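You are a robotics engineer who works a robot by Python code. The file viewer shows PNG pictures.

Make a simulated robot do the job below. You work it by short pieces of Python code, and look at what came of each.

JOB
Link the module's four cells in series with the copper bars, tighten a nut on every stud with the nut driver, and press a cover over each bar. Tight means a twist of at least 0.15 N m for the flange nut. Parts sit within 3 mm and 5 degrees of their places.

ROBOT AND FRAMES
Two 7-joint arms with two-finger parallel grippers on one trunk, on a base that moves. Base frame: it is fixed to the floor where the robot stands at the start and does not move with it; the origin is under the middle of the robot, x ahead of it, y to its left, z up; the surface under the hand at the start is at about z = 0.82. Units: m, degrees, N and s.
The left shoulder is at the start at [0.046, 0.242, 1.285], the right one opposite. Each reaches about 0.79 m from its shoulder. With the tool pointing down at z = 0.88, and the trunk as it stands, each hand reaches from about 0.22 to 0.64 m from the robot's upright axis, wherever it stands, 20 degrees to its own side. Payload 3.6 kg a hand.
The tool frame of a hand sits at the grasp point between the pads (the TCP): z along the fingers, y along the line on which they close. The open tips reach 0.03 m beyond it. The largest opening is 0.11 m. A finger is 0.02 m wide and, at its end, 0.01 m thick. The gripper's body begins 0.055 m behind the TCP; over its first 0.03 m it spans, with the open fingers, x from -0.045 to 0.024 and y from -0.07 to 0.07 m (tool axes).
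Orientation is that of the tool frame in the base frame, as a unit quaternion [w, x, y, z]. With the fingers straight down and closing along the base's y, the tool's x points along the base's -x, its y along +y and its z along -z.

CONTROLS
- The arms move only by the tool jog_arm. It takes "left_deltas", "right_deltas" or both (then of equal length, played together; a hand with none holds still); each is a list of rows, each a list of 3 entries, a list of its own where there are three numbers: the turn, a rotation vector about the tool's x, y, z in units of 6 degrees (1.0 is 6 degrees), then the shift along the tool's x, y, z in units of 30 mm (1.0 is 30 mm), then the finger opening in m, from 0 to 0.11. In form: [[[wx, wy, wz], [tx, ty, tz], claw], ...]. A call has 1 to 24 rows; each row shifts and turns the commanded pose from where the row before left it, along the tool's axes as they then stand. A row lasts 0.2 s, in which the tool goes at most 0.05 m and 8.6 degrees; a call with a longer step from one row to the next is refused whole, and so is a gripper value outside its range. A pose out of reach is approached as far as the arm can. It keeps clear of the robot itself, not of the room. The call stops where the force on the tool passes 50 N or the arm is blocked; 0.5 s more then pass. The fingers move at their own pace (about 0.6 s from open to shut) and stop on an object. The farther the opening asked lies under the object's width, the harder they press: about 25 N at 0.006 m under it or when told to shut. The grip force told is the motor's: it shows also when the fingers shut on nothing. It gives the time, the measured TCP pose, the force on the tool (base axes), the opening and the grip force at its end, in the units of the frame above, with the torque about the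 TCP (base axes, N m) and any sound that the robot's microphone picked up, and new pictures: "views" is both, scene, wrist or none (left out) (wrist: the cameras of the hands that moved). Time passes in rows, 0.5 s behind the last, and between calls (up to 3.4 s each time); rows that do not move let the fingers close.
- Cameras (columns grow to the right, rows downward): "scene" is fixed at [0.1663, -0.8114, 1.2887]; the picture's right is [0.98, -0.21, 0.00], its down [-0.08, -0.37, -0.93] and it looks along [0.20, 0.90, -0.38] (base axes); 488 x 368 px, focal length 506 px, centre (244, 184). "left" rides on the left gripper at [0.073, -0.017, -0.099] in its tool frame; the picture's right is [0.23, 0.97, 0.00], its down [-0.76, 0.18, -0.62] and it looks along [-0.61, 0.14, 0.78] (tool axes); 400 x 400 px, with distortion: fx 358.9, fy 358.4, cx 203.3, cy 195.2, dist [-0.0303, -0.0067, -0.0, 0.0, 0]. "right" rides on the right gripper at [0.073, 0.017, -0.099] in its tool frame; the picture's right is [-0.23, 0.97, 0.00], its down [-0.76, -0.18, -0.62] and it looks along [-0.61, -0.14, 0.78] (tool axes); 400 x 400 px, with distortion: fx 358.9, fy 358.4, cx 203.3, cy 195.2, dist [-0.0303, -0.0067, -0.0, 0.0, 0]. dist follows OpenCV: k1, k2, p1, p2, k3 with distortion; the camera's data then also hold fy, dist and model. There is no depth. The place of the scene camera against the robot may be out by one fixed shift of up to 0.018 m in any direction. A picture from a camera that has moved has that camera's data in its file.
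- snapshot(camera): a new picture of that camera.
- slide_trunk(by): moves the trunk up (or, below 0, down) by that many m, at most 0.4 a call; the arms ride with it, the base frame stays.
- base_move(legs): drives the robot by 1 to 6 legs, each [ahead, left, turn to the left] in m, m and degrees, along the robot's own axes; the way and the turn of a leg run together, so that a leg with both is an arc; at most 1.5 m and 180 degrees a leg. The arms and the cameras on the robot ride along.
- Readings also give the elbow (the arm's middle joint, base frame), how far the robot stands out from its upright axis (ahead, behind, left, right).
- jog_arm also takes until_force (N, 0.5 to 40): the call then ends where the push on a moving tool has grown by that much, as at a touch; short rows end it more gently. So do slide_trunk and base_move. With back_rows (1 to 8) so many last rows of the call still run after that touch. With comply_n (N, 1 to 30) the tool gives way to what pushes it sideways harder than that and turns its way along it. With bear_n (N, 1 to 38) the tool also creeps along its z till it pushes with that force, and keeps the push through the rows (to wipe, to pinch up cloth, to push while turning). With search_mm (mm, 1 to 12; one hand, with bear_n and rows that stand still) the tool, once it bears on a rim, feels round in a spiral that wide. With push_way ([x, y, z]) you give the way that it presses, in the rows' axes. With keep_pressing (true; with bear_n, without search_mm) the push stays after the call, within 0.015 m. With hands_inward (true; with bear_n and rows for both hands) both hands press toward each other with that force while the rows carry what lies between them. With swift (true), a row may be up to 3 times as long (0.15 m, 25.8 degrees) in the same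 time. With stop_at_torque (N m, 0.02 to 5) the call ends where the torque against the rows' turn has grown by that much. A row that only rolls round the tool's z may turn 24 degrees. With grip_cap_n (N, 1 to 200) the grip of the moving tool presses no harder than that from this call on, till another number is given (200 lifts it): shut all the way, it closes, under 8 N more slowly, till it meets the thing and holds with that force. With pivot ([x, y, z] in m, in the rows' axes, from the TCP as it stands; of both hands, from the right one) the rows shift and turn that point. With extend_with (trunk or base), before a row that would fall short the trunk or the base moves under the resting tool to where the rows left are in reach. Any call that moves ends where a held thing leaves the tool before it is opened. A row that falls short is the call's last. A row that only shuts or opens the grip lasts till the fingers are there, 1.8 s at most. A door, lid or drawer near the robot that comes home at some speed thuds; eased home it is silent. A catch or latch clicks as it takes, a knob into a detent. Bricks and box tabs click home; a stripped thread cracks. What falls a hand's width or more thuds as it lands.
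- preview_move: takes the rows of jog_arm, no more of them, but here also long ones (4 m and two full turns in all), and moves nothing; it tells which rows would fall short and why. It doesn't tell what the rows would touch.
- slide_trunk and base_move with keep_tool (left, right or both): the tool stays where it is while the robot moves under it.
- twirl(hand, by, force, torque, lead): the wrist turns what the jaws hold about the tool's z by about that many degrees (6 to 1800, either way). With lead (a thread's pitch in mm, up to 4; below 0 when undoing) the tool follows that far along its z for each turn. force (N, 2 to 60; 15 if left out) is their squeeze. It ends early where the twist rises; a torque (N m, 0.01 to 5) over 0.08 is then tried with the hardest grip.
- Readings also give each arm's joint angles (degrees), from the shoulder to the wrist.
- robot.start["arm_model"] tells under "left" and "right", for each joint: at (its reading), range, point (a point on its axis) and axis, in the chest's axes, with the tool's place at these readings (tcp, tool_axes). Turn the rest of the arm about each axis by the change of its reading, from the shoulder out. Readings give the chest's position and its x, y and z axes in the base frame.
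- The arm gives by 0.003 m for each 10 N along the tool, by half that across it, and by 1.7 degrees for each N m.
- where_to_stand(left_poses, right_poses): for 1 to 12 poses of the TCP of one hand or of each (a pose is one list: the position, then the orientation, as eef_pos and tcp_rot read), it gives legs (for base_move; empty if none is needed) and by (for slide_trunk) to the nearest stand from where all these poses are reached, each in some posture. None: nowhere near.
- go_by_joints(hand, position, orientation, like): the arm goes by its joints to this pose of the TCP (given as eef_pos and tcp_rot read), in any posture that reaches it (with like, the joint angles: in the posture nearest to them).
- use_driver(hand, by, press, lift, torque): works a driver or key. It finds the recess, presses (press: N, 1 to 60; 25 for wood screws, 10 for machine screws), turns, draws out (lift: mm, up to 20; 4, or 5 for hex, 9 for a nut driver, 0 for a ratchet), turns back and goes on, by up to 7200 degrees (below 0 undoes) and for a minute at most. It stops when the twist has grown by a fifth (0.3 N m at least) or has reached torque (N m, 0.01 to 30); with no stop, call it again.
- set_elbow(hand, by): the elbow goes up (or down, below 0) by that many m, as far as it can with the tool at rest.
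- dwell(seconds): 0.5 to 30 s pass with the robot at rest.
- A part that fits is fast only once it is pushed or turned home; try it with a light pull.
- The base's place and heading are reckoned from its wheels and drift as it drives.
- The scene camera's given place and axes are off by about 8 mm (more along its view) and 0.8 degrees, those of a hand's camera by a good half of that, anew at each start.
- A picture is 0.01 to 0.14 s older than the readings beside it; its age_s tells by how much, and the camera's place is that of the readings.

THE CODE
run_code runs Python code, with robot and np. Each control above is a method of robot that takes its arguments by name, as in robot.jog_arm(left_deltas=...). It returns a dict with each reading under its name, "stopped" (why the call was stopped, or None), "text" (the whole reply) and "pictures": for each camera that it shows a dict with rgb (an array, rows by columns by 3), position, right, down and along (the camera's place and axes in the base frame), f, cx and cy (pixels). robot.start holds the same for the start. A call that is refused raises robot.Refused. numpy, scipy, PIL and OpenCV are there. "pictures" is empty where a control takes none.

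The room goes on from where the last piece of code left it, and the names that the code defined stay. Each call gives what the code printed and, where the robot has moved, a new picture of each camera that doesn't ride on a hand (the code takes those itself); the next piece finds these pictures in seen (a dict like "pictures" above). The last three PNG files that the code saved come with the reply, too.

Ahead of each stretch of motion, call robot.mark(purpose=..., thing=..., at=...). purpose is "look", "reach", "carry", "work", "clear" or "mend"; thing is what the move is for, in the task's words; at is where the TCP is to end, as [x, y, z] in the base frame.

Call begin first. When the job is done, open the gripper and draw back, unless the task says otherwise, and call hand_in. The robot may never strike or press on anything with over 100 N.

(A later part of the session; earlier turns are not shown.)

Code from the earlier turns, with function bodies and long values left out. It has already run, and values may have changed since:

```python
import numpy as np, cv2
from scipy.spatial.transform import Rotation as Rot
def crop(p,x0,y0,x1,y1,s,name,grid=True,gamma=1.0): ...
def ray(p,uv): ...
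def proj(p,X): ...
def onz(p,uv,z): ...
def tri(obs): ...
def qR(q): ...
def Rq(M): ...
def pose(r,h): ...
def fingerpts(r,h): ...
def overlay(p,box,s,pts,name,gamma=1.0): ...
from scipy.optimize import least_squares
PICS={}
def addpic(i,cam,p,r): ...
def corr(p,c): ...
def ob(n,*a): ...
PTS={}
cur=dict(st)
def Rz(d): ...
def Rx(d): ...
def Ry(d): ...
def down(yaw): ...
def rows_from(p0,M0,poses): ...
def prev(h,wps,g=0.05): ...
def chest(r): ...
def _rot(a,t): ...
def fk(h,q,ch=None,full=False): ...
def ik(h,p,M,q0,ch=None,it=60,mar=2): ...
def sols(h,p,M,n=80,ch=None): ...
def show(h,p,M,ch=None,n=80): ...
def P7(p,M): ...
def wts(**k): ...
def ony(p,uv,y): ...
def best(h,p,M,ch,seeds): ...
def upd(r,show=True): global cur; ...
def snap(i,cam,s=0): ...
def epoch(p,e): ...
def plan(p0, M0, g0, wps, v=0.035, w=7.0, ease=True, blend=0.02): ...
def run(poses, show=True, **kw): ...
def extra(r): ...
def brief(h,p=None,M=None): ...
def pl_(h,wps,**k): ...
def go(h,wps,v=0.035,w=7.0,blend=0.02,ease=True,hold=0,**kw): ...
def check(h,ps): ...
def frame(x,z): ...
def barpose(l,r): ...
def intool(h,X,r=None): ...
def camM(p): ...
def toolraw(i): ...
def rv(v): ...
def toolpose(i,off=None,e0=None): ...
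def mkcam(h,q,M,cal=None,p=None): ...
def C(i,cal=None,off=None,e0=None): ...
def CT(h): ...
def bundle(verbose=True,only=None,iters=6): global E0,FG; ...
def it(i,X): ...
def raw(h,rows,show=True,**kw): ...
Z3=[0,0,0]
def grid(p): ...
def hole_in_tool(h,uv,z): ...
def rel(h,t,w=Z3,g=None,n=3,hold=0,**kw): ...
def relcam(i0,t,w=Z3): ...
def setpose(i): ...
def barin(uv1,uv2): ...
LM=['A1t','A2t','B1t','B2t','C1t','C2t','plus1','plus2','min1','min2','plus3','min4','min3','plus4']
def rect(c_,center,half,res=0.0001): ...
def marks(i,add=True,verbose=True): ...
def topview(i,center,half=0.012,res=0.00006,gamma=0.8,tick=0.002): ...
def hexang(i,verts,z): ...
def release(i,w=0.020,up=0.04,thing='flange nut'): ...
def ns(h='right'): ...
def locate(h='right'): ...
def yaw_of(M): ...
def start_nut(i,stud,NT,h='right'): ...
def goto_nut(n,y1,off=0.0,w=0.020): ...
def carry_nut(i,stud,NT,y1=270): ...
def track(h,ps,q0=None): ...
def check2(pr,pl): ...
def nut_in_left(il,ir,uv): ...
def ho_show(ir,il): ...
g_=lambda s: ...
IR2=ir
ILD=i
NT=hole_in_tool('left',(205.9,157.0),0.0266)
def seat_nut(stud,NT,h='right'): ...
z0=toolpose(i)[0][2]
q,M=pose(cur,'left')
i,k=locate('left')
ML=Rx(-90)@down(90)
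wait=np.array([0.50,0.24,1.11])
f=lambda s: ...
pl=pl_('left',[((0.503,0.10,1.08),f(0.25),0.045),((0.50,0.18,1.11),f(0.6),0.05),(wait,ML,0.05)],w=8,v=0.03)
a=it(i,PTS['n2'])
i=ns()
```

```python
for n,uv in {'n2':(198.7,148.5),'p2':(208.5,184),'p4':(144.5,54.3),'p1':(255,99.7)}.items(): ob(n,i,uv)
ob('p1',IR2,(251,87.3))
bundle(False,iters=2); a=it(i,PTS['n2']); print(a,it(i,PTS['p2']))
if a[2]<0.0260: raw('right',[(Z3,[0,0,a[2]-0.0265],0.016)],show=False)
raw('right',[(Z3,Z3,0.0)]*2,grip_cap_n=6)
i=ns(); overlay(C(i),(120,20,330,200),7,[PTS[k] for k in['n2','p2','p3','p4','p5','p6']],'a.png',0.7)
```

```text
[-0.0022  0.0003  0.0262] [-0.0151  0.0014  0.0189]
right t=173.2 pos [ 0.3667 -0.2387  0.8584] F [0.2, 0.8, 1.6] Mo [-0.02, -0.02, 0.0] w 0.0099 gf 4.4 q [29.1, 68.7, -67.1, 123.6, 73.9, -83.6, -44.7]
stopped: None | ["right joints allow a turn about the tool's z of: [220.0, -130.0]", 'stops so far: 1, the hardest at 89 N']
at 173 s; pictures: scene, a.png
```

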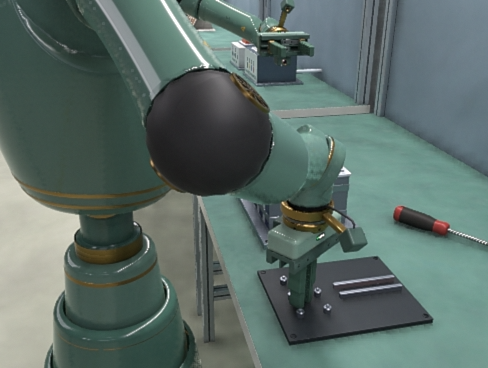

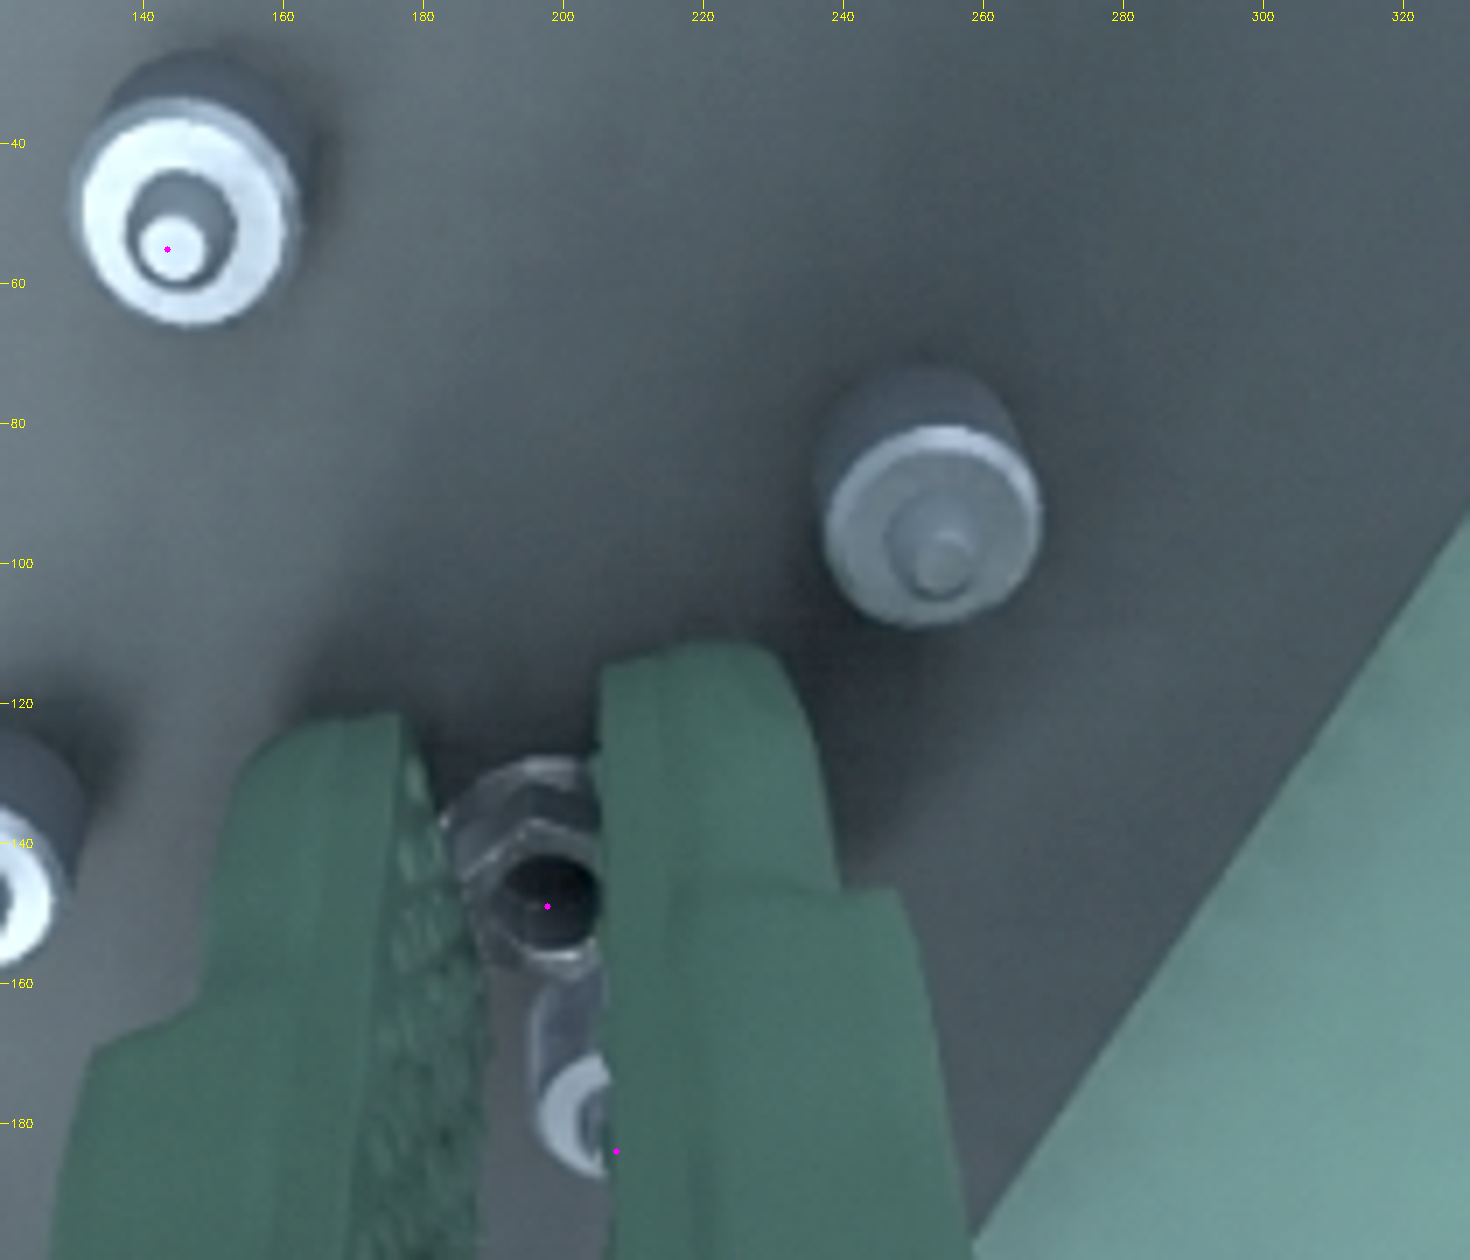

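```python
raw('right',[(Z3,Z3,0.0)],grip_cap_n=10)
assert cur['right_grip_width']>0.0088
i=ns(); ob('p4',i,(144.2,55));ob('p1',i,(254.3,100.2)); bundle(False,iters=2)
NT=hole_in_tool('right',(198,148.5),0.0262); print(NT)
carry_nut(i,'B1',NT)
i,k=locate(); print(k,it(i,PTS['B1t'])-NT)
overlay(C(i),(160,100,240,170),12,[PTS[n] for n in LM],'a.png',0.7)
```

```text
right t=173.8 pos [ 0.3669 -0.2388  0.8584] F [-1.2, 0.0, 1.0] Mo [0.0, 0.02, 0.01] w 0.0094 gf 9.4 q [29.2, 68.7, -67.1, 123.5, 74.0, -83.6, -44.7]
stopped: None | ["right joints allow a turn about the tool's z of: [220.0, -130.0]", 'stops so far: 1, the hardest at 89 N']
[-0.002   0.      0.0262]
right t=178.2 pos [ 0.5047 -0.0078  0.9908] F [0.0, 0.9, 0.2] Mo [0.0, 0.02, 0.0] w 0.0093 gf 10.2 q [56.2, 21.1, -62.2, 104.5, 109.4, -138.2, -148.1] err mm [-0.3  1.1 -0.5] deg [-0.16 -0.32 -0.08]
stopped: None | ["right joints allow a turn about the tool's z of: [330.0, -30.0]", 'stops so far: 1, the hardest at 89 N']
2 [-0.0005 -0.0005  0.0134]
at 178 s; pictures: scene, a.png
```

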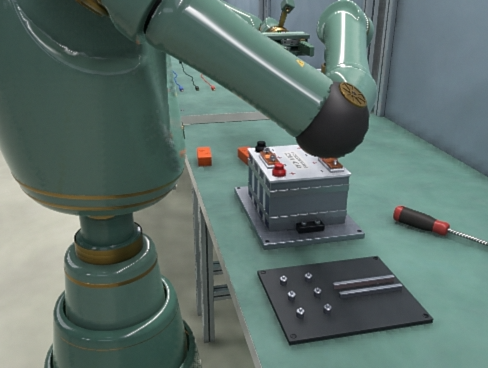

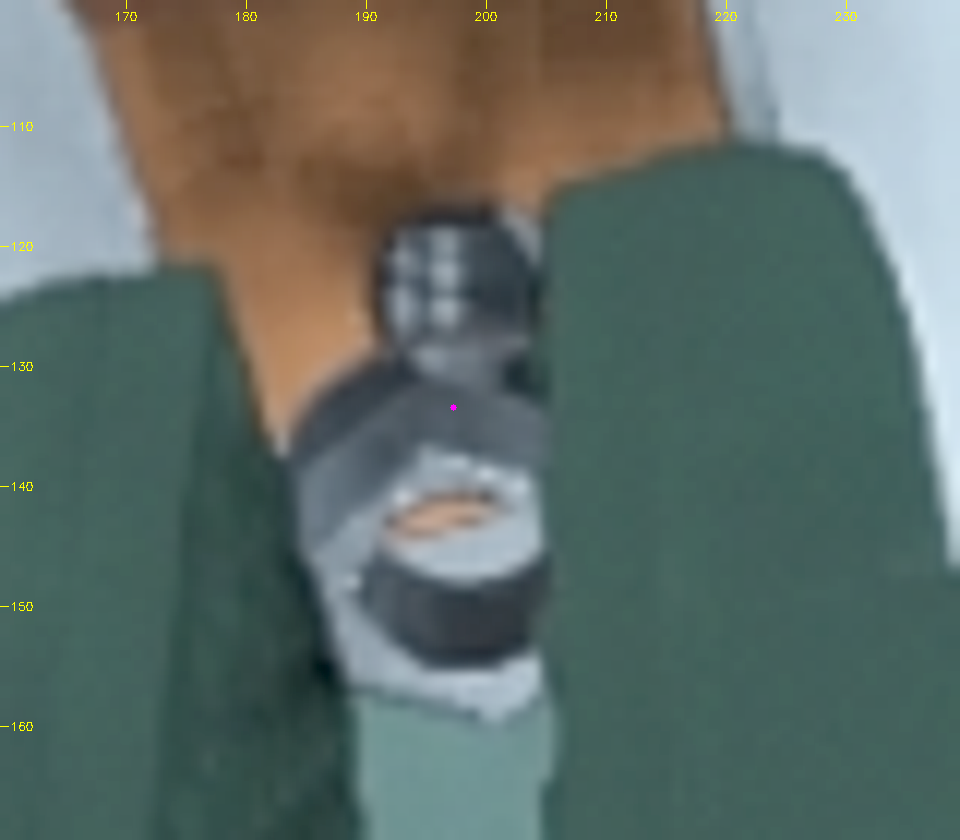

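```python
NT=hole_in_tool('right',(198,148.0),0.0262)
ang=[10,20]+[22.5]*11+[15,7.5]
i,d=seat_nut('B1',NT)
if d[2]<0.0046 and np.hypot(*d[:2])<0.0007: i,d=start_nut(i,'B1',NT)
```

```text
R93 2 [-0.0007 -0.0006  0.0134]
R94 2 [-0.0001  0.0003  0.0085]
right t=180.8 pos [ 0.5049 -0.0091  0.9827] F [2.5, -0.3, -0.8] Mo [-0.02, -0.02, 0.02] w 0.0093 gf 8.9 q [53.9, 20.5, -60.9, 103.9, 107.6, -138.9, -149.0]
stopped: stopped in row 5 (right hand): the force on the tool changed by as much as was asked; the commanded pose now lies on the row's line, as far along as the tool got | ["right joints allow a turn about the tool's z of: [330.0, -30.0]", 'stops so far: 1, the hardest at 89 N', "stopped in row 5 (right hand): the force on the tool changed by as much as was asked; the commanded pose now lies on the row's line, as far along as the tool got"]
R95 2 [-0.0006 -0.0003  0.0051]
at 181 s; pictures: scene, a.png
```

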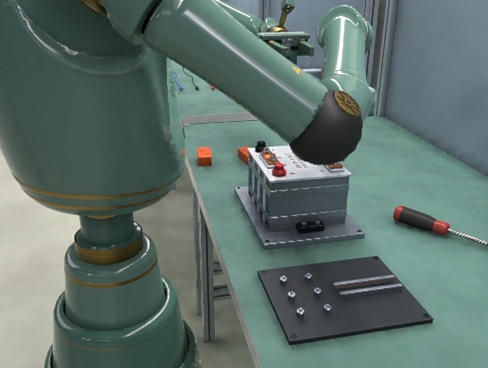

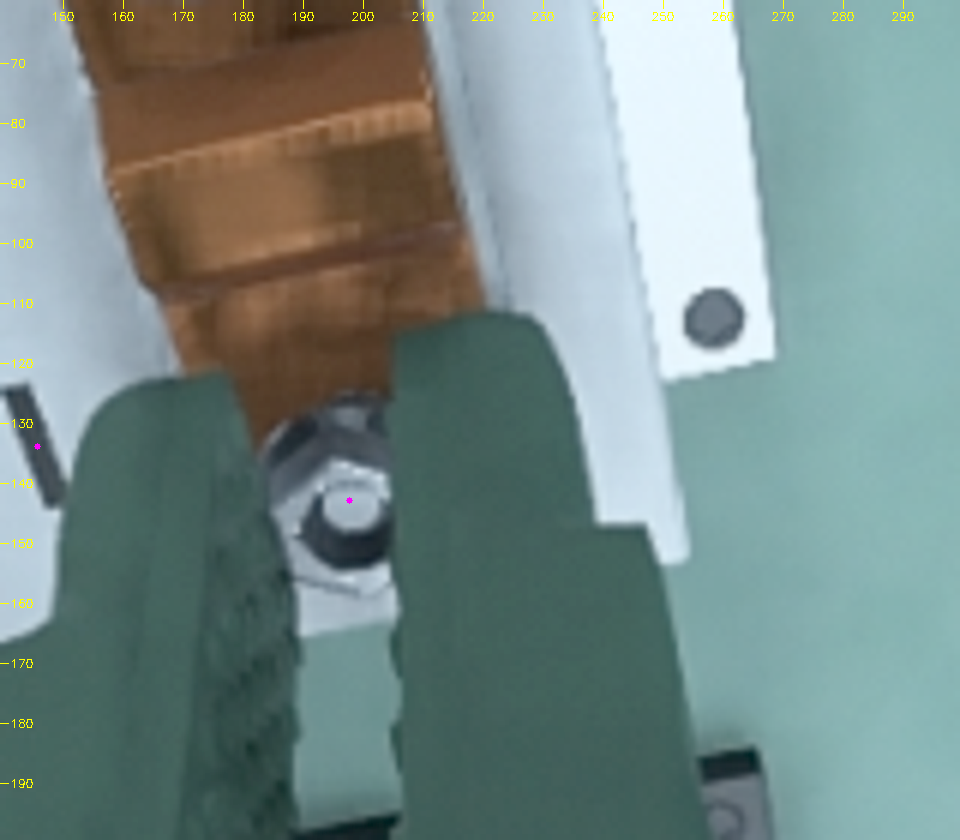

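```python
i,d=start_nut(i,'B1',NT)
```

```text
right t=184.3 pos [ 0.5024 -0.0093  0.9802] F [0.0, -0.4, 1.5] Mo [-0.03, 0.04, -0.02] w 0.0094 gf 9.9 q [82.7, 26.2, -96.6, 104.1, 106.7, -97.7, 139.5]
stopped: None | ["right joints allow a turn about the tool's z of: [40.0, -320.0]", 'stops so far: 1, the hardest at 89 N']
R96 1 [-0.0006 -0.0001  0.0029] [ 0.5029 -0.0097  0.9801]
at 184 s; pictures: scene, a.png
```

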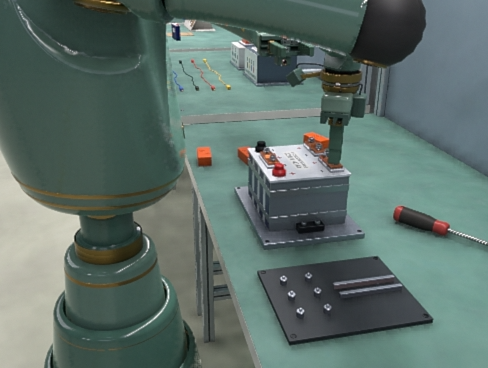

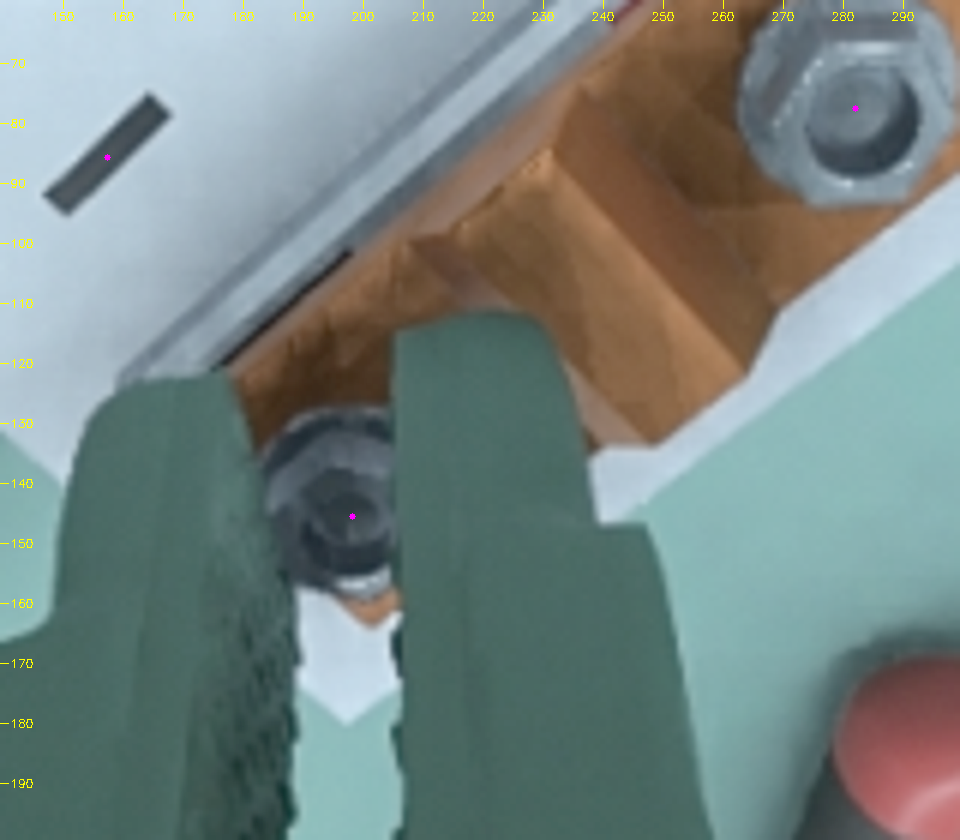

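```python
release(i,w=0.030,up=0.05); i,k=locate(); IRD=i; print(i,k)
overlay(C(i),(100,0,400,270),5,[PTS[n] for n in LM]+[PTS['dhole']],'a.png',0.8)
crop(PICS[ILD][1],300,135,400,270,8,'b.png'); crop(PICS['R1'][1],290,180,390,250,10,'c.png')
```

```text
R97 1
at 186 s; pictures: scene, a.png, b.png, c.png
```

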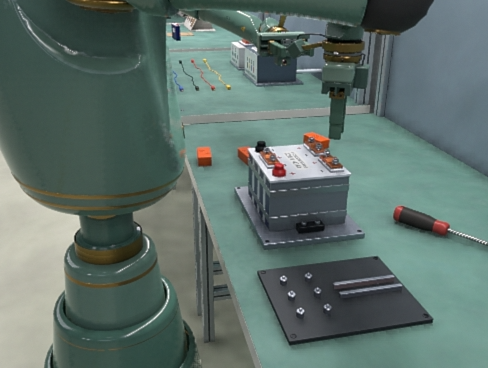

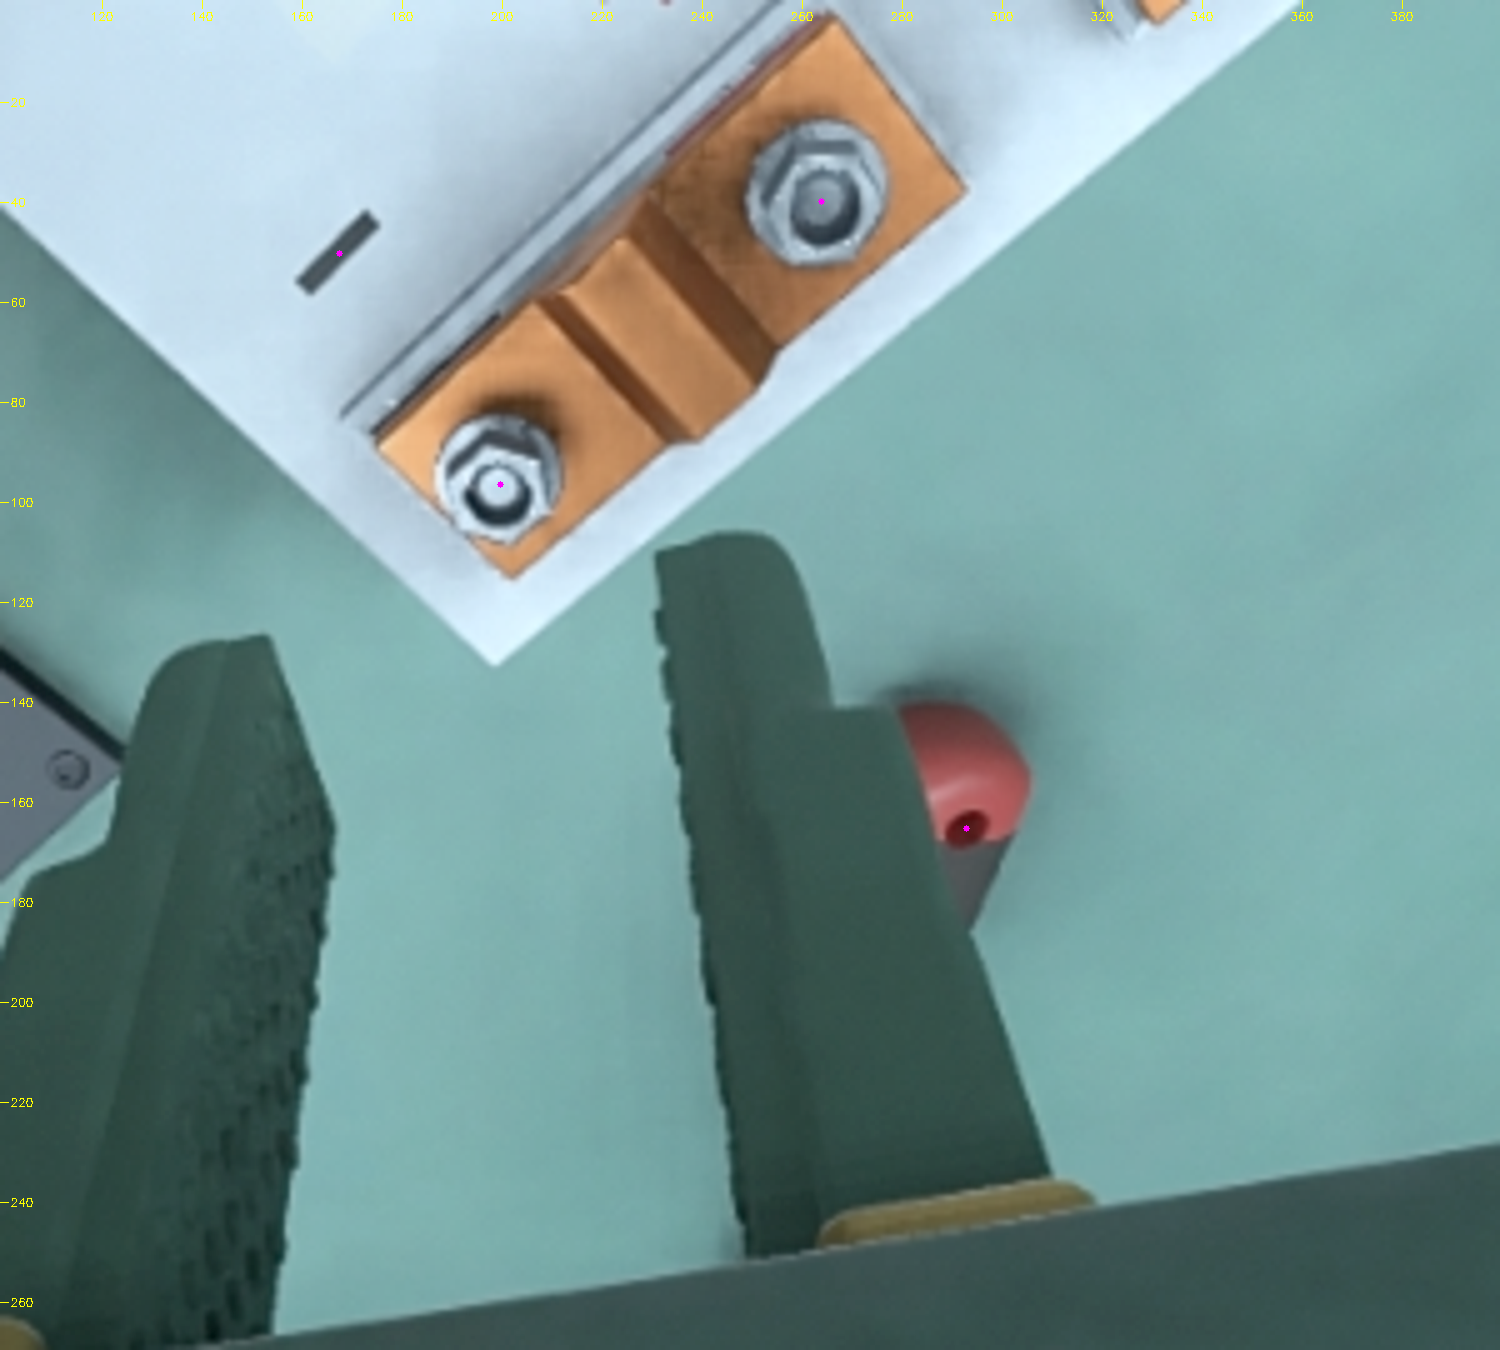

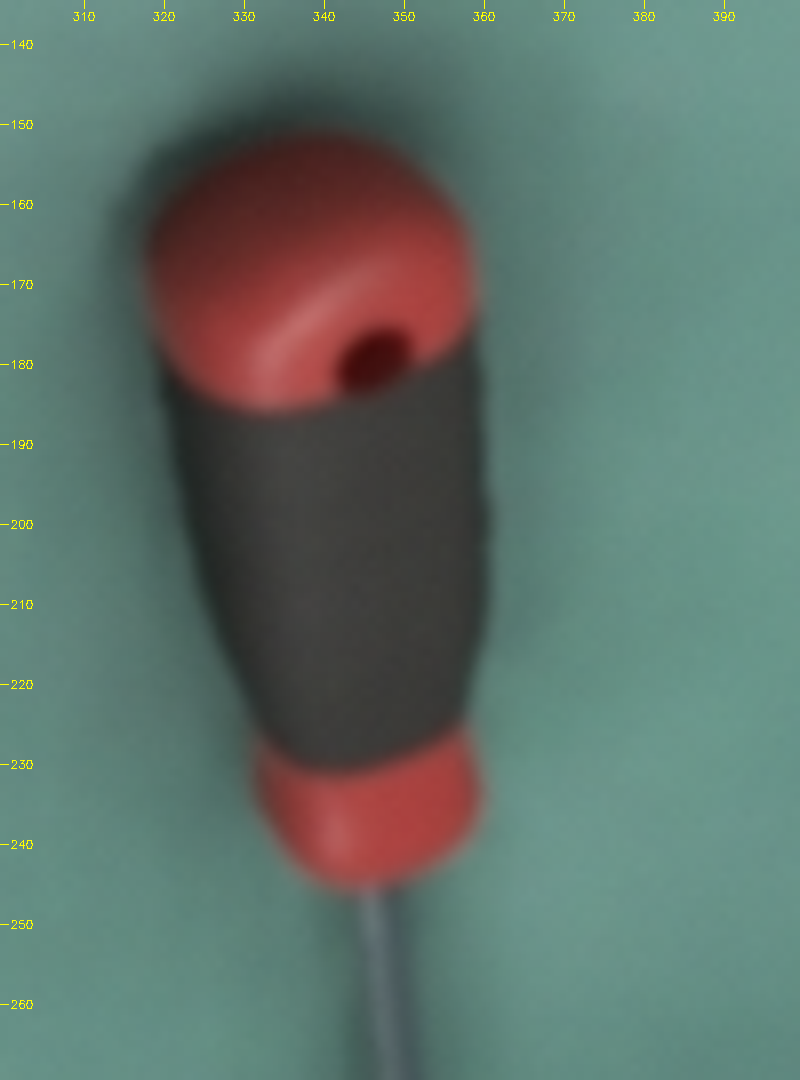

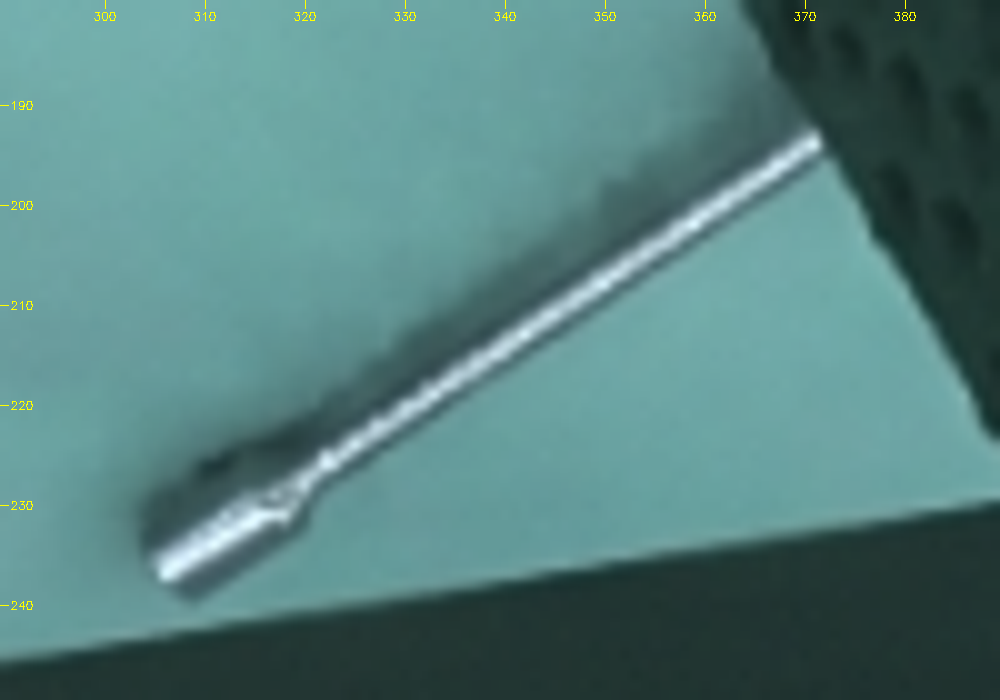

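```python
ob('dhole',IRD,(292.8,165.3));ob('B1t',IRD,(199.2,96.5));ob('B2t',IRD,(264,39.7));ob('ts_fl',IRD,(113.3,153.3));ob('lid_fr',IRD,(198.7,132.7))
bundle(only=['dh'],iters=2)
# axis line from shaft points
def line_fit(obs,x0):
    def r(x):
        a=np.array([x[0],-0.10,x[1]]);b=np.array([x[2],-0.19,x[3]]);d=(b-a)/np.linalg.norm(b-a);o_=[]
        for i,uv in obs:
            o,e=ray(C(i),uv);n=np.cross(e,d);o_.append((a-o)@n/np.linalg.norm(n)*1000)
        return o_
    s=least_squares(r,x0);print(np.round(s.fun,1));x=s.x;return np.array([x[0],-0.10,x[1]]),np.array([x[2],-0.19,x[3]])
obs=[('S1',(450,230)),('S1',(485,243)),('L0',(115,211)),('L0',(68,227.3)),('R1',(370,194.7)),('R1',(323,225.7)),(ILD,(346.7,247)),(ILD,(349.3,268)),('L1',(65,152)),(ILD,(338.5,170))]
a,b=line_fit(obs,[0.70,0.834,0.76,0.83]); dD=(b-a)/np.linalg.norm(b-a); print(a,b,dD)
def along(i,uv):
    o,e=ray(C(i),uv); A=np.stack([dD,-e],1); s=np.linalg.lstsq(A,o-a,rcond=None)[0]; X=a+dD*s[0]
    return round(s[0],4),round(np.linalg.norm(o+e*s[1]-X),4)
print('tip',along('R1',(306,236)),along('L0',(51,232.3)),'socket back',along('R1',(319,229)),'collar',along('S1',(447,229)),along('L0',(117,210.3)),'butt',along('L0',(185,190.5)),along('L1',(143,123)),along('S1',(393.5,212)))
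print('hole',(PTS['dhole']-a)@dD)
for uv in[(402,205.3),(410,208.5),(420,212),(428,215),(436,219.5),(445,221.7),(398,221),(410,225),(420,228.5),(432,231),(443,235)]: print(uv,along('S1',uv))
print('socket r',along('R1',(308.7,239.7)),along('R1',(320,232.5)))
```

```text
scene [-16.258    8.5021   2.3758] [-1.5256  0.6892 -0.0862] sd [1.3 1.2 1.2]
left [-0.6445 -4.9886  0.6698] [-0.1447 -0.2123 -0.6322] sd [0.3 0.4 0.4]
right [1.4307 0.3264 0.4281] [-0.2691  0.436  -0.049 ] sd [0.2 0.3 0.3]
FG [0.0097 0.0299 0.0008] E0 [ 0.0018 -0.0007  0.    ] cost 114.7 finger res 1.7
big: []
off {'R33': [-0.2, -0.9, -0.2], 'R91': [0.1, 0.1, 0.1], 'R19': [0.4, -0.2, -0.3], 'R43': [-0.4, 0.3, 0.1]}
dhole [ 0.6471 -0.0241  0.8485] [1.  0.5 1.5]
[ 0.5 -0.7 -0.8  0.7  0.2  0.2 -0.3 -0.  -0.3  0.4]
[ 0.7015 -0.1     0.8319] [ 0.7706 -0.19    0.8271] [ 0.6086 -0.7924 -0.0421]
tip (np.float64(0.1229), np.float64(0.0009)) (np.float64(0.1268), np.float64(0.0001)) socket back (np.float64(0.0978), np.float64(0.0011)) collar (np.float64(-0.0037), np.float64(0.0004)) (np.float64(0.0019), np.float64(0.0008)) butt (np.float64(-0.1085), np.float64(0.0022)) (np.float64(-0.1095), np.float64(0.0024)) (np.float64(-0.1075), np.float64(0.0028))
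hole -0.09395060575608669
(402, 205.3) (np.float64(-0.0963), np.float64(0.0149))
(410, 208.5) (np.float64(-0.0798), np.float64(0.0141))
(420, 212) (np.float64(-0.0599), np.float64(0.0139))
(428, 215) (np.float64(-0.0441), np.float64(0.0134))
(436, 219.5) (np.float64(-0.0278), np.float64(0.0103))
(445, 221.7) (np.float64(-0.0114), np.float64(0.0119))
(398, 221) (np.float64(-0.0931), np.float64(0.0163))
(410, 225) (np.float64(-0.069), np.float64(0.0157))
(420, 228.5) (np.float64(-0.0493), np.float64(0.0155))
(432, 231) (np.float64(-0.0273), np.float64(0.0123))
(443, 235) (np.float64(-0.0066), np.float64(0.0124))
socket r (np.float64(0.1228), np.float64(0.0064)) (np.float64(0.0999), np.float64(0.0066))
at 186 s; pictures: none, as the robot has not moved
```

```python
DA=a.copy(); DD=dD.copy()
gp=DA+DD*(-0.020); side=np.cross(DD,[0,0,1.]); nD=np.cross(side,DD); nD/=np.linalg.norm(nD)
MD=frame(DD,-nD); GD=gp+nD*0.021; print(gp,GD,yaw_of(MD))
def to_driver(M_,G_,y1):
    q,M=pose(cur,'right'); y0=yaw_of(M)
    return pl_('right',[((0.60,-0.06,1.01),down(y0+(y1-y0)*0.55),0.045),(G_-M_[:,2]*0.08,M_,0.045),(G_,M_,0.045)],w=9,v=0.035,blend=0.03)
ps=to_driver(MD,GD,127.5); check('right',ps); print(track('right',ps))
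print(cur['chest position'],cur['trunk travel left (down, up)'])
for lean in(8,15):
    M2=Rot.from_rotvec(DD*np.radians(lean)).as_matrix()@MD; print(lean,M2[:,2]); ps=to_driver(M2,gp-M2[:,2]*0.024,127.5); check('right',ps); print(track('right',ps))
    M2=Rot.from_rotvec(-DD*np.radians(lean)).as_matrix()@MD; print(-lean,M2[:,2]); ps=to_driver(M2,gp-M2[:,2]*0.024,127.5); check('right',ps); print(track('right',ps))
```

```text
[ 0.6893 -0.0842  0.8327] [ 0.6898 -0.0849  0.8537] 127.52408235027266
right 22 right hand would fall short: row 21, 22 (row 21: the arm is stretched; short by 0.014 m and 0.0 degrees; the last pose is in reach with the trunk moved by -0.1 m; with extend_with the robot looks for a place from which the rows are in reach)
(array([ 70.,  -6., -57.,   4.,  78., -81., -96.]), 'maxstep', 19, 'margin', 2, 'err', np.float64(0.0095))
[0.1168, 0.071, 1.283] [-0.397, 0.366]
8 [ 0.085   0.1178 -0.9894]
right 22 every row is in reach
(array([ 63.,  10., -66.,  37.,  86., -81., -81.]), 'maxstep', 13, 'margin', 30, 'err', 0)
-8 [-0.1358 -0.0517 -0.9894]
right 22 right hand would fall short: row 18, 19, 20, 21 (row 18: the arm is stretched; short by 0.004 m and 1.0 degrees; the last pose is in reach with the trunk moved by -0.15 m; with extend_with the robot looks for a place from which the rows are in reach)
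(array([ 71.,  -7., -34.,   4.,  52., -90., -90.]), 'maxstep', 26, 'margin', 2, 'err', np.float64(0.0355))
15 [ 0.1805  0.1899 -0.9651]
right 22 every row is in reach
(array([ 59.,  17., -66.,  49.,  83., -74., -80.]), 'maxstep', 13, 'margin', 30, 'err', 0)
-15 [-0.23   -0.1254 -0.9651]
right 22 right hand would fall short: row 17, 18, 19, 20, 21 (row 17: the arm is stretched; short by 0.011 m and 6.0 degrees; the last pose is in reach with the trunk moved by -0.2 m; with extend_with the robot looks for a place from which the rows are in reach)
(array([  63.,   -2.,  -35.,   24.,   55., -108.,  -76.]), 'maxstep', 31, 'margin', 19, 'err', np.float64(0.0572))
at 186 s; pictures: scene
```

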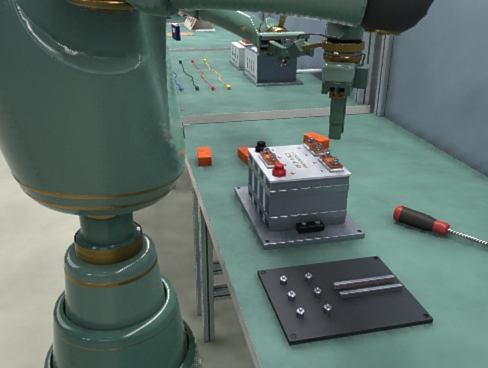

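```python
import inspect
s=snap('S9','scene'); crop(s,0,0,488,368,2,'a.png')
i=ns('right'); crop(PICS[i][1],0,0,400,400,2,'b.png')
j=ns('left'); crop(PICS[j][1],0,0,400,400,2,'c.png')
print(i,j); brief('left'); brief('right')
print(DA,DD,gp,MD); print(list(PICS.keys()))
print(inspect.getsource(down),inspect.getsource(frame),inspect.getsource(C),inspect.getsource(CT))
```

```text
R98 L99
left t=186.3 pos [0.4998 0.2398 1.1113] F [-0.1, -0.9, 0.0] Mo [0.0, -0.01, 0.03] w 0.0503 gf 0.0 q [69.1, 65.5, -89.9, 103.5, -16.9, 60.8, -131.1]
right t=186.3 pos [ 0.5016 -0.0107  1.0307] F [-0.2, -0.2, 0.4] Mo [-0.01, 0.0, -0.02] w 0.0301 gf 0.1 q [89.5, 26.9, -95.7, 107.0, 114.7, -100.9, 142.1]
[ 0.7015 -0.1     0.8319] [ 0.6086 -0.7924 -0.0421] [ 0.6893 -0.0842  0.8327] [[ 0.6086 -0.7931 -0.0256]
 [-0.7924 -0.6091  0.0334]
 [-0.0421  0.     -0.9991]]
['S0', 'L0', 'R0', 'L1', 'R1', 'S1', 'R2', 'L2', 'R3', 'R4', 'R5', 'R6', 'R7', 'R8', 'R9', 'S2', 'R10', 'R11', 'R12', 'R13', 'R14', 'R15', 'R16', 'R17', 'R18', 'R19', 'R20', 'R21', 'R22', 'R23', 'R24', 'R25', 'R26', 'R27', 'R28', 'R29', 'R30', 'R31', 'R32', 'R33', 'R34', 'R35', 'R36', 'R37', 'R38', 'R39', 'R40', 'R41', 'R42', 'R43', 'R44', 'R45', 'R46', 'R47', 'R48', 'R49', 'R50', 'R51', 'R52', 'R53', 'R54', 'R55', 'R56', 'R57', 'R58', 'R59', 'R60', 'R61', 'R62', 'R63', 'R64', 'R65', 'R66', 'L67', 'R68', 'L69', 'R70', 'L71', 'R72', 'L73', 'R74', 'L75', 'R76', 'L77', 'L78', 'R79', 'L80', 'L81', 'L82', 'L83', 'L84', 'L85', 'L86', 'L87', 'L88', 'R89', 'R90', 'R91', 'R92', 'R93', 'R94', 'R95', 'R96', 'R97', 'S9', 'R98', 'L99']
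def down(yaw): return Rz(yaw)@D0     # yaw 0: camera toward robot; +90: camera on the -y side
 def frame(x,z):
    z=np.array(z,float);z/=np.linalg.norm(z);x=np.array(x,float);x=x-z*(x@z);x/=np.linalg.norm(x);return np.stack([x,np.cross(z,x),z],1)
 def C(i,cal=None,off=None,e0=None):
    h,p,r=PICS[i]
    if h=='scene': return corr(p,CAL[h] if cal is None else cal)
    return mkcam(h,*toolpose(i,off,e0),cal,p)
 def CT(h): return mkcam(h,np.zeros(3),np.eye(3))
at 186 s; pictures: a.png, b.png, c.png
```

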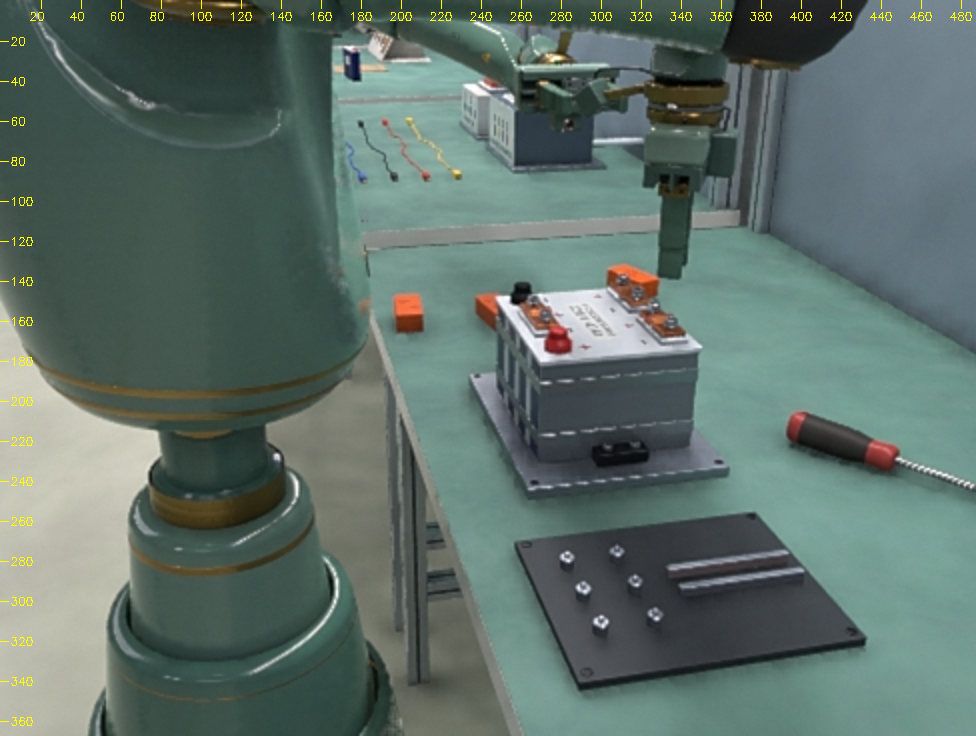

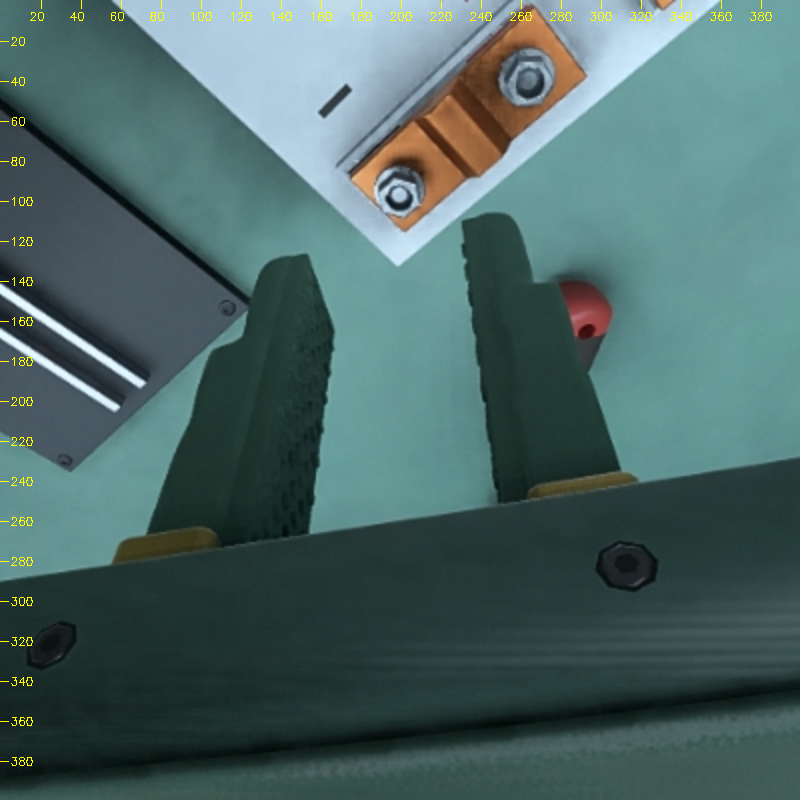

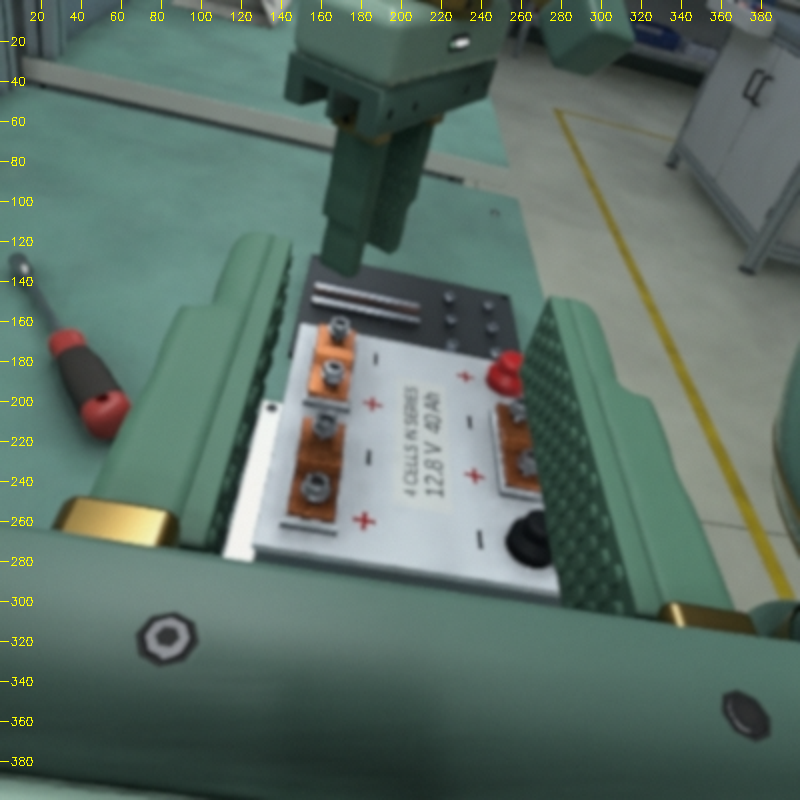

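```python
M2=Rot.from_rotvec(DD*np.radians(9)).as_matrix()@MD
G=gp-M2[:,2]*0.025
print(M2,G)
q,M=pose(cur,'right'); y0=yaw_of(M); print(y0)
psA=pl_('right',[((0.60,-0.06,1.01),down(y0+(127.5-y0)*0.55),0.04),(G-M2[:,2]*0.10,M2,0.04),(G-M2[:,2]*0.045,M2,0.04)],w=8,v=0.035,blend=0.03)
print(len(psA)); check('right',psA); print(track('right',psA))
psB=psA+plan(psA[-1][0],M2,0.04,[(G,M2,0.04)],v=0.02)
check('right',psB); print(track('right',psB))
rows=rows_from(q,M,psA); print(max(np.linalg.norm(r[0])*6 for r in rows))
```

```text
[[ 0.6086 -0.7873  0.0987]
 [-0.7924 -0.5964  0.1283]
 [-0.0421 -0.1563 -0.9868]] [ 0.6868 -0.0874  0.8574]
-30.1284391499101
23
right 23 every row is in reach
(array([ 64.,  18., -66.,  53.,  89., -89., -71.]), 'maxstep', 11, 'margin', 30, 'err', 0)
right 14 every row is in reach
(array([ 63.,  12., -66.,  39.,  85., -80., -81.]), 'maxstep', 11, 'margin', 30, 'err', 0)
7.794645651892733
at 186 s; pictures: scene
```

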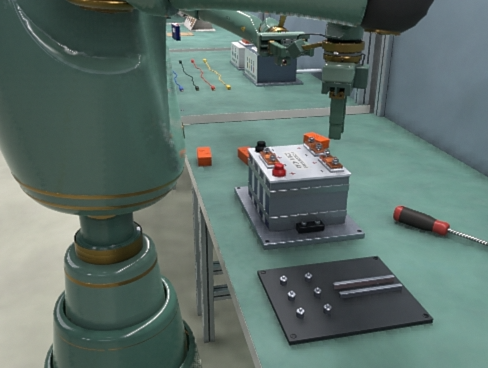

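```python
robot.mark(purpose='reach',thing='nut driver',at=G.tolist())
r=run({'right':psA})
i=ns('right'); print(i)
pts=[DA+DD*s for s in (-0.108,-0.05,-0.02,0,0.098,0.123)]
c=C(i); overlay(c,(0,0,400,400),2,pts,'a.png')
```

```text
right t=191.3 pos [ 0.6824 -0.0921  0.8994] F [0.1, 0.4, 0.5] Mo [0.02, -0.03, -0.01] w 0.0397 gf 0.0 q [64.2, 17.5, -66.3, 52.0, 88.8, -87.9, -72.0] err mm [ 0.   1.  -2.4] deg [0.17 0.   0.26]
stopped: None | ["right joints allow a turn about the tool's z of: [240.0, -100.0]", 'stops so far: 1, the hardest at 89 N']
R100
at 191 s; pictures: scene, a.png
```

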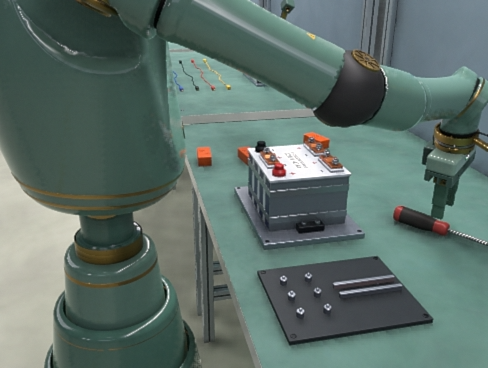

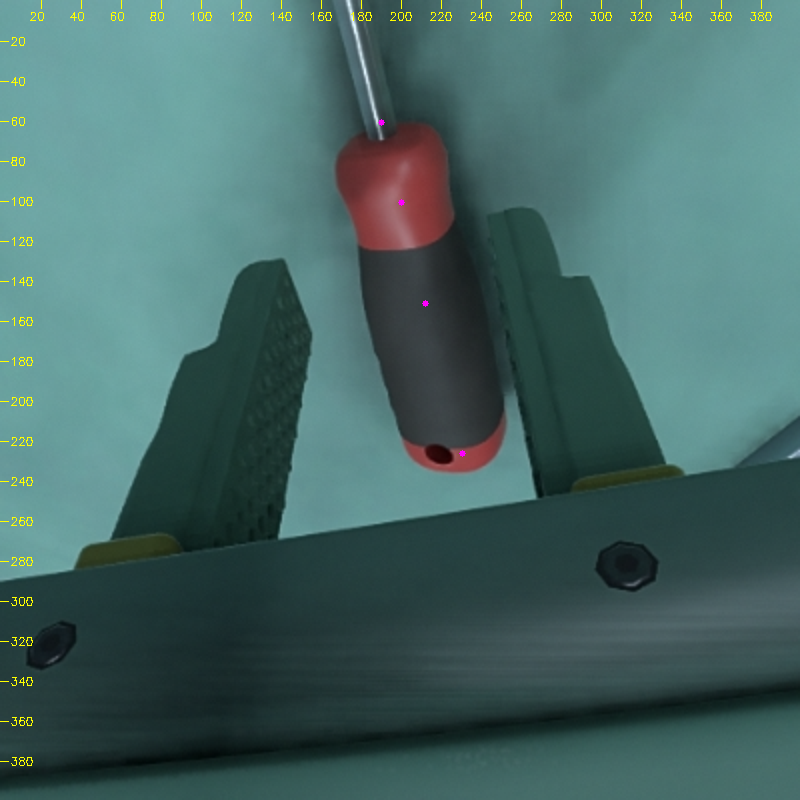

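```python
from scipy.ndimage import map_coordinates
def sample(p,uv):
    a=p['rgb'].astype(float); uv=np.atleast_2d(uv)
    return np.stack([map_coordinates(a[...,k],[uv[:,1],uv[:,0]],order=1,mode='nearest') for k in range(3)],1)
def profile(i,A,D,ss,half=0.024):
    c=C(i); out=[]
    for s in ss:
        P=A+D*s; v=P-c['position']; n=np.cross(D,v); n/=np.linalg.norm(n)
        ts=np.linspace(-half,half,193); uv=np.array([proj(c,P+n*t) for t in ts])
        if uv.min()<0 or uv.max()>399: continue
        col=sample(PICS[i][1],uv); g=(col[:,1]-col[:,0])/(col.sum(1)+1)
        m=g<0.062
        k=len(ts)//2
        if not m[k]: continue
        a=k
        while a>0 and m[a-1]: a-=1
        b=k
        while b<len(ts)-1 and m[b+1]: b+=1
        out.append((s,(ts[a]+ts[b])/2,(ts[b]-ts[a])/2,*n))
    return np.array(out)
pr=profile('R100',DA,DD,np.arange(-0.115,0.03,0.005))
print(np.round(pr[:,:3]*1000,1)); print(pr[0,3:])
crop(PICS['R100'][1],140,0,280,140,6,'a.png',gamma=0.8)
```

```text
[[-115.    -0.6    8.4]
 [-110.     0.6   13.4]
 [-105.     0.9   15.6]
 [-100.     0.8   16.8]
 [ -95.     0.5   16.8]
 [ -90.     1.3   14.5]
 [ -85.     1.4   14.4]
 [ -80.     1.6   14.1]
 [ -75.     1.7   14.2]
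 [ -70.     1.5   14.2]
 [ -65.     1.4   14.1]
 [ -60.     2.1   13.9]
 [ -55.     3.    12.8]
 [ -50.     1.7   13.8]
 [ -45.     2.1   12.9]
 [ -40.     1.6   12.4]
 [ -35.     1.    12.2]
 [ -30.     0.7   12.2]
 [ -25.     0.5   13. ]
 [ -20.     0.5   13. ]
 [ -15.     0.5   13.7]
 [ -10.     0.4   13.9]
 [  -5.    -0.    12.2]
 [   0.     0.1    1.4]]
[0.7732 0.5803 0.2558]
at 191 s; pictures: a.png
```

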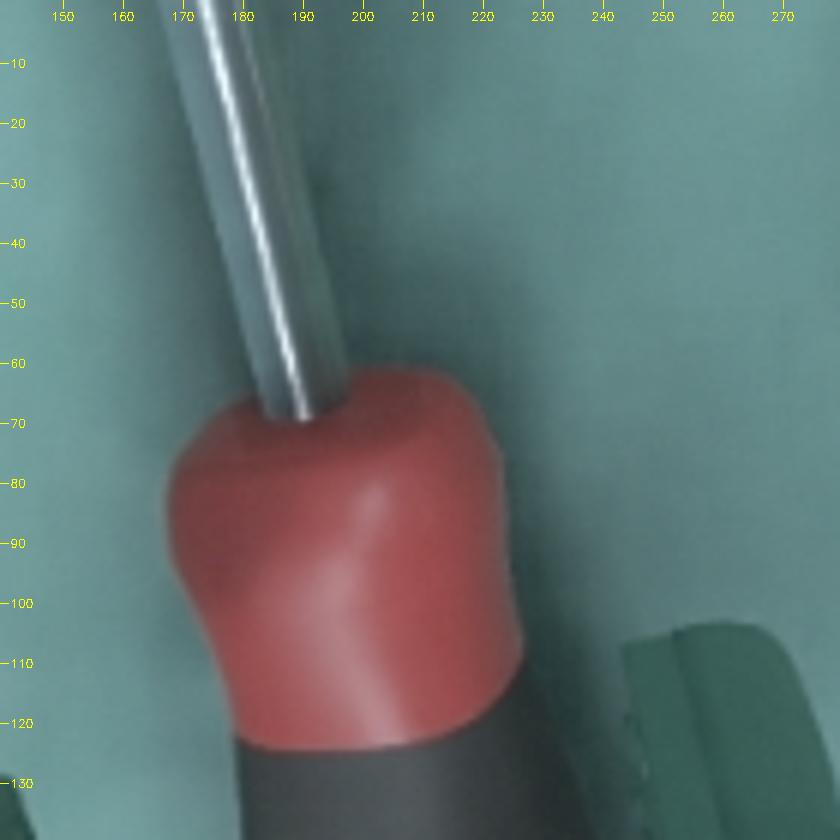

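```python
DA0=DA.copy(); DA=DA+np.array([0.79,0.61,0])*0.0007-DD*0.002
gp=DA+DD*(-0.019); G=gp-M2[:,2]*0.0245
robot.mark(purpose='reach',thing='nut driver',at=G.tolist())
r=go('right',[(G,M2,0.037)],v=0.014)
i=ns('right'); c=C(i); pts=[DA+DD*s for s in (-0.108,-0.05,-0.02,0,0.098,0.123)]; overlay(c,(0,0,400,400),2,pts,'a.png')
q,M=pose(cur,'right'); print('axis in tool',M.T@(gp-q), 'low tip z',min((q+M@np.array([a*0.01,b*0.0285,0.0307]))[2] for a in(-1,1) for b in(-1,1)))
```

```text
right t=192.6 pos [ 0.6883 -0.0854  0.8576] F [0.4, 0.1, 0.2] Mo [-0.01, 0.01, -0.02] w 0.0376 gf 0.1 q [62.9, 11.0, -66.0, 38.4, 85.3, -80.3, -81.0] err mm [1.5 0.7 0.6] deg [-0.02  0.12  0.01]
stopped: None | ["right joints allow a turn about the tool's z of: [250.0, -90.0]", 'stops so far: 1, the hardest at 89 N']
axis in tool [-0.0003  0.0016  0.0249] low tip z 0.8224642652352346
at 193 s; pictures: scene, a.png
```

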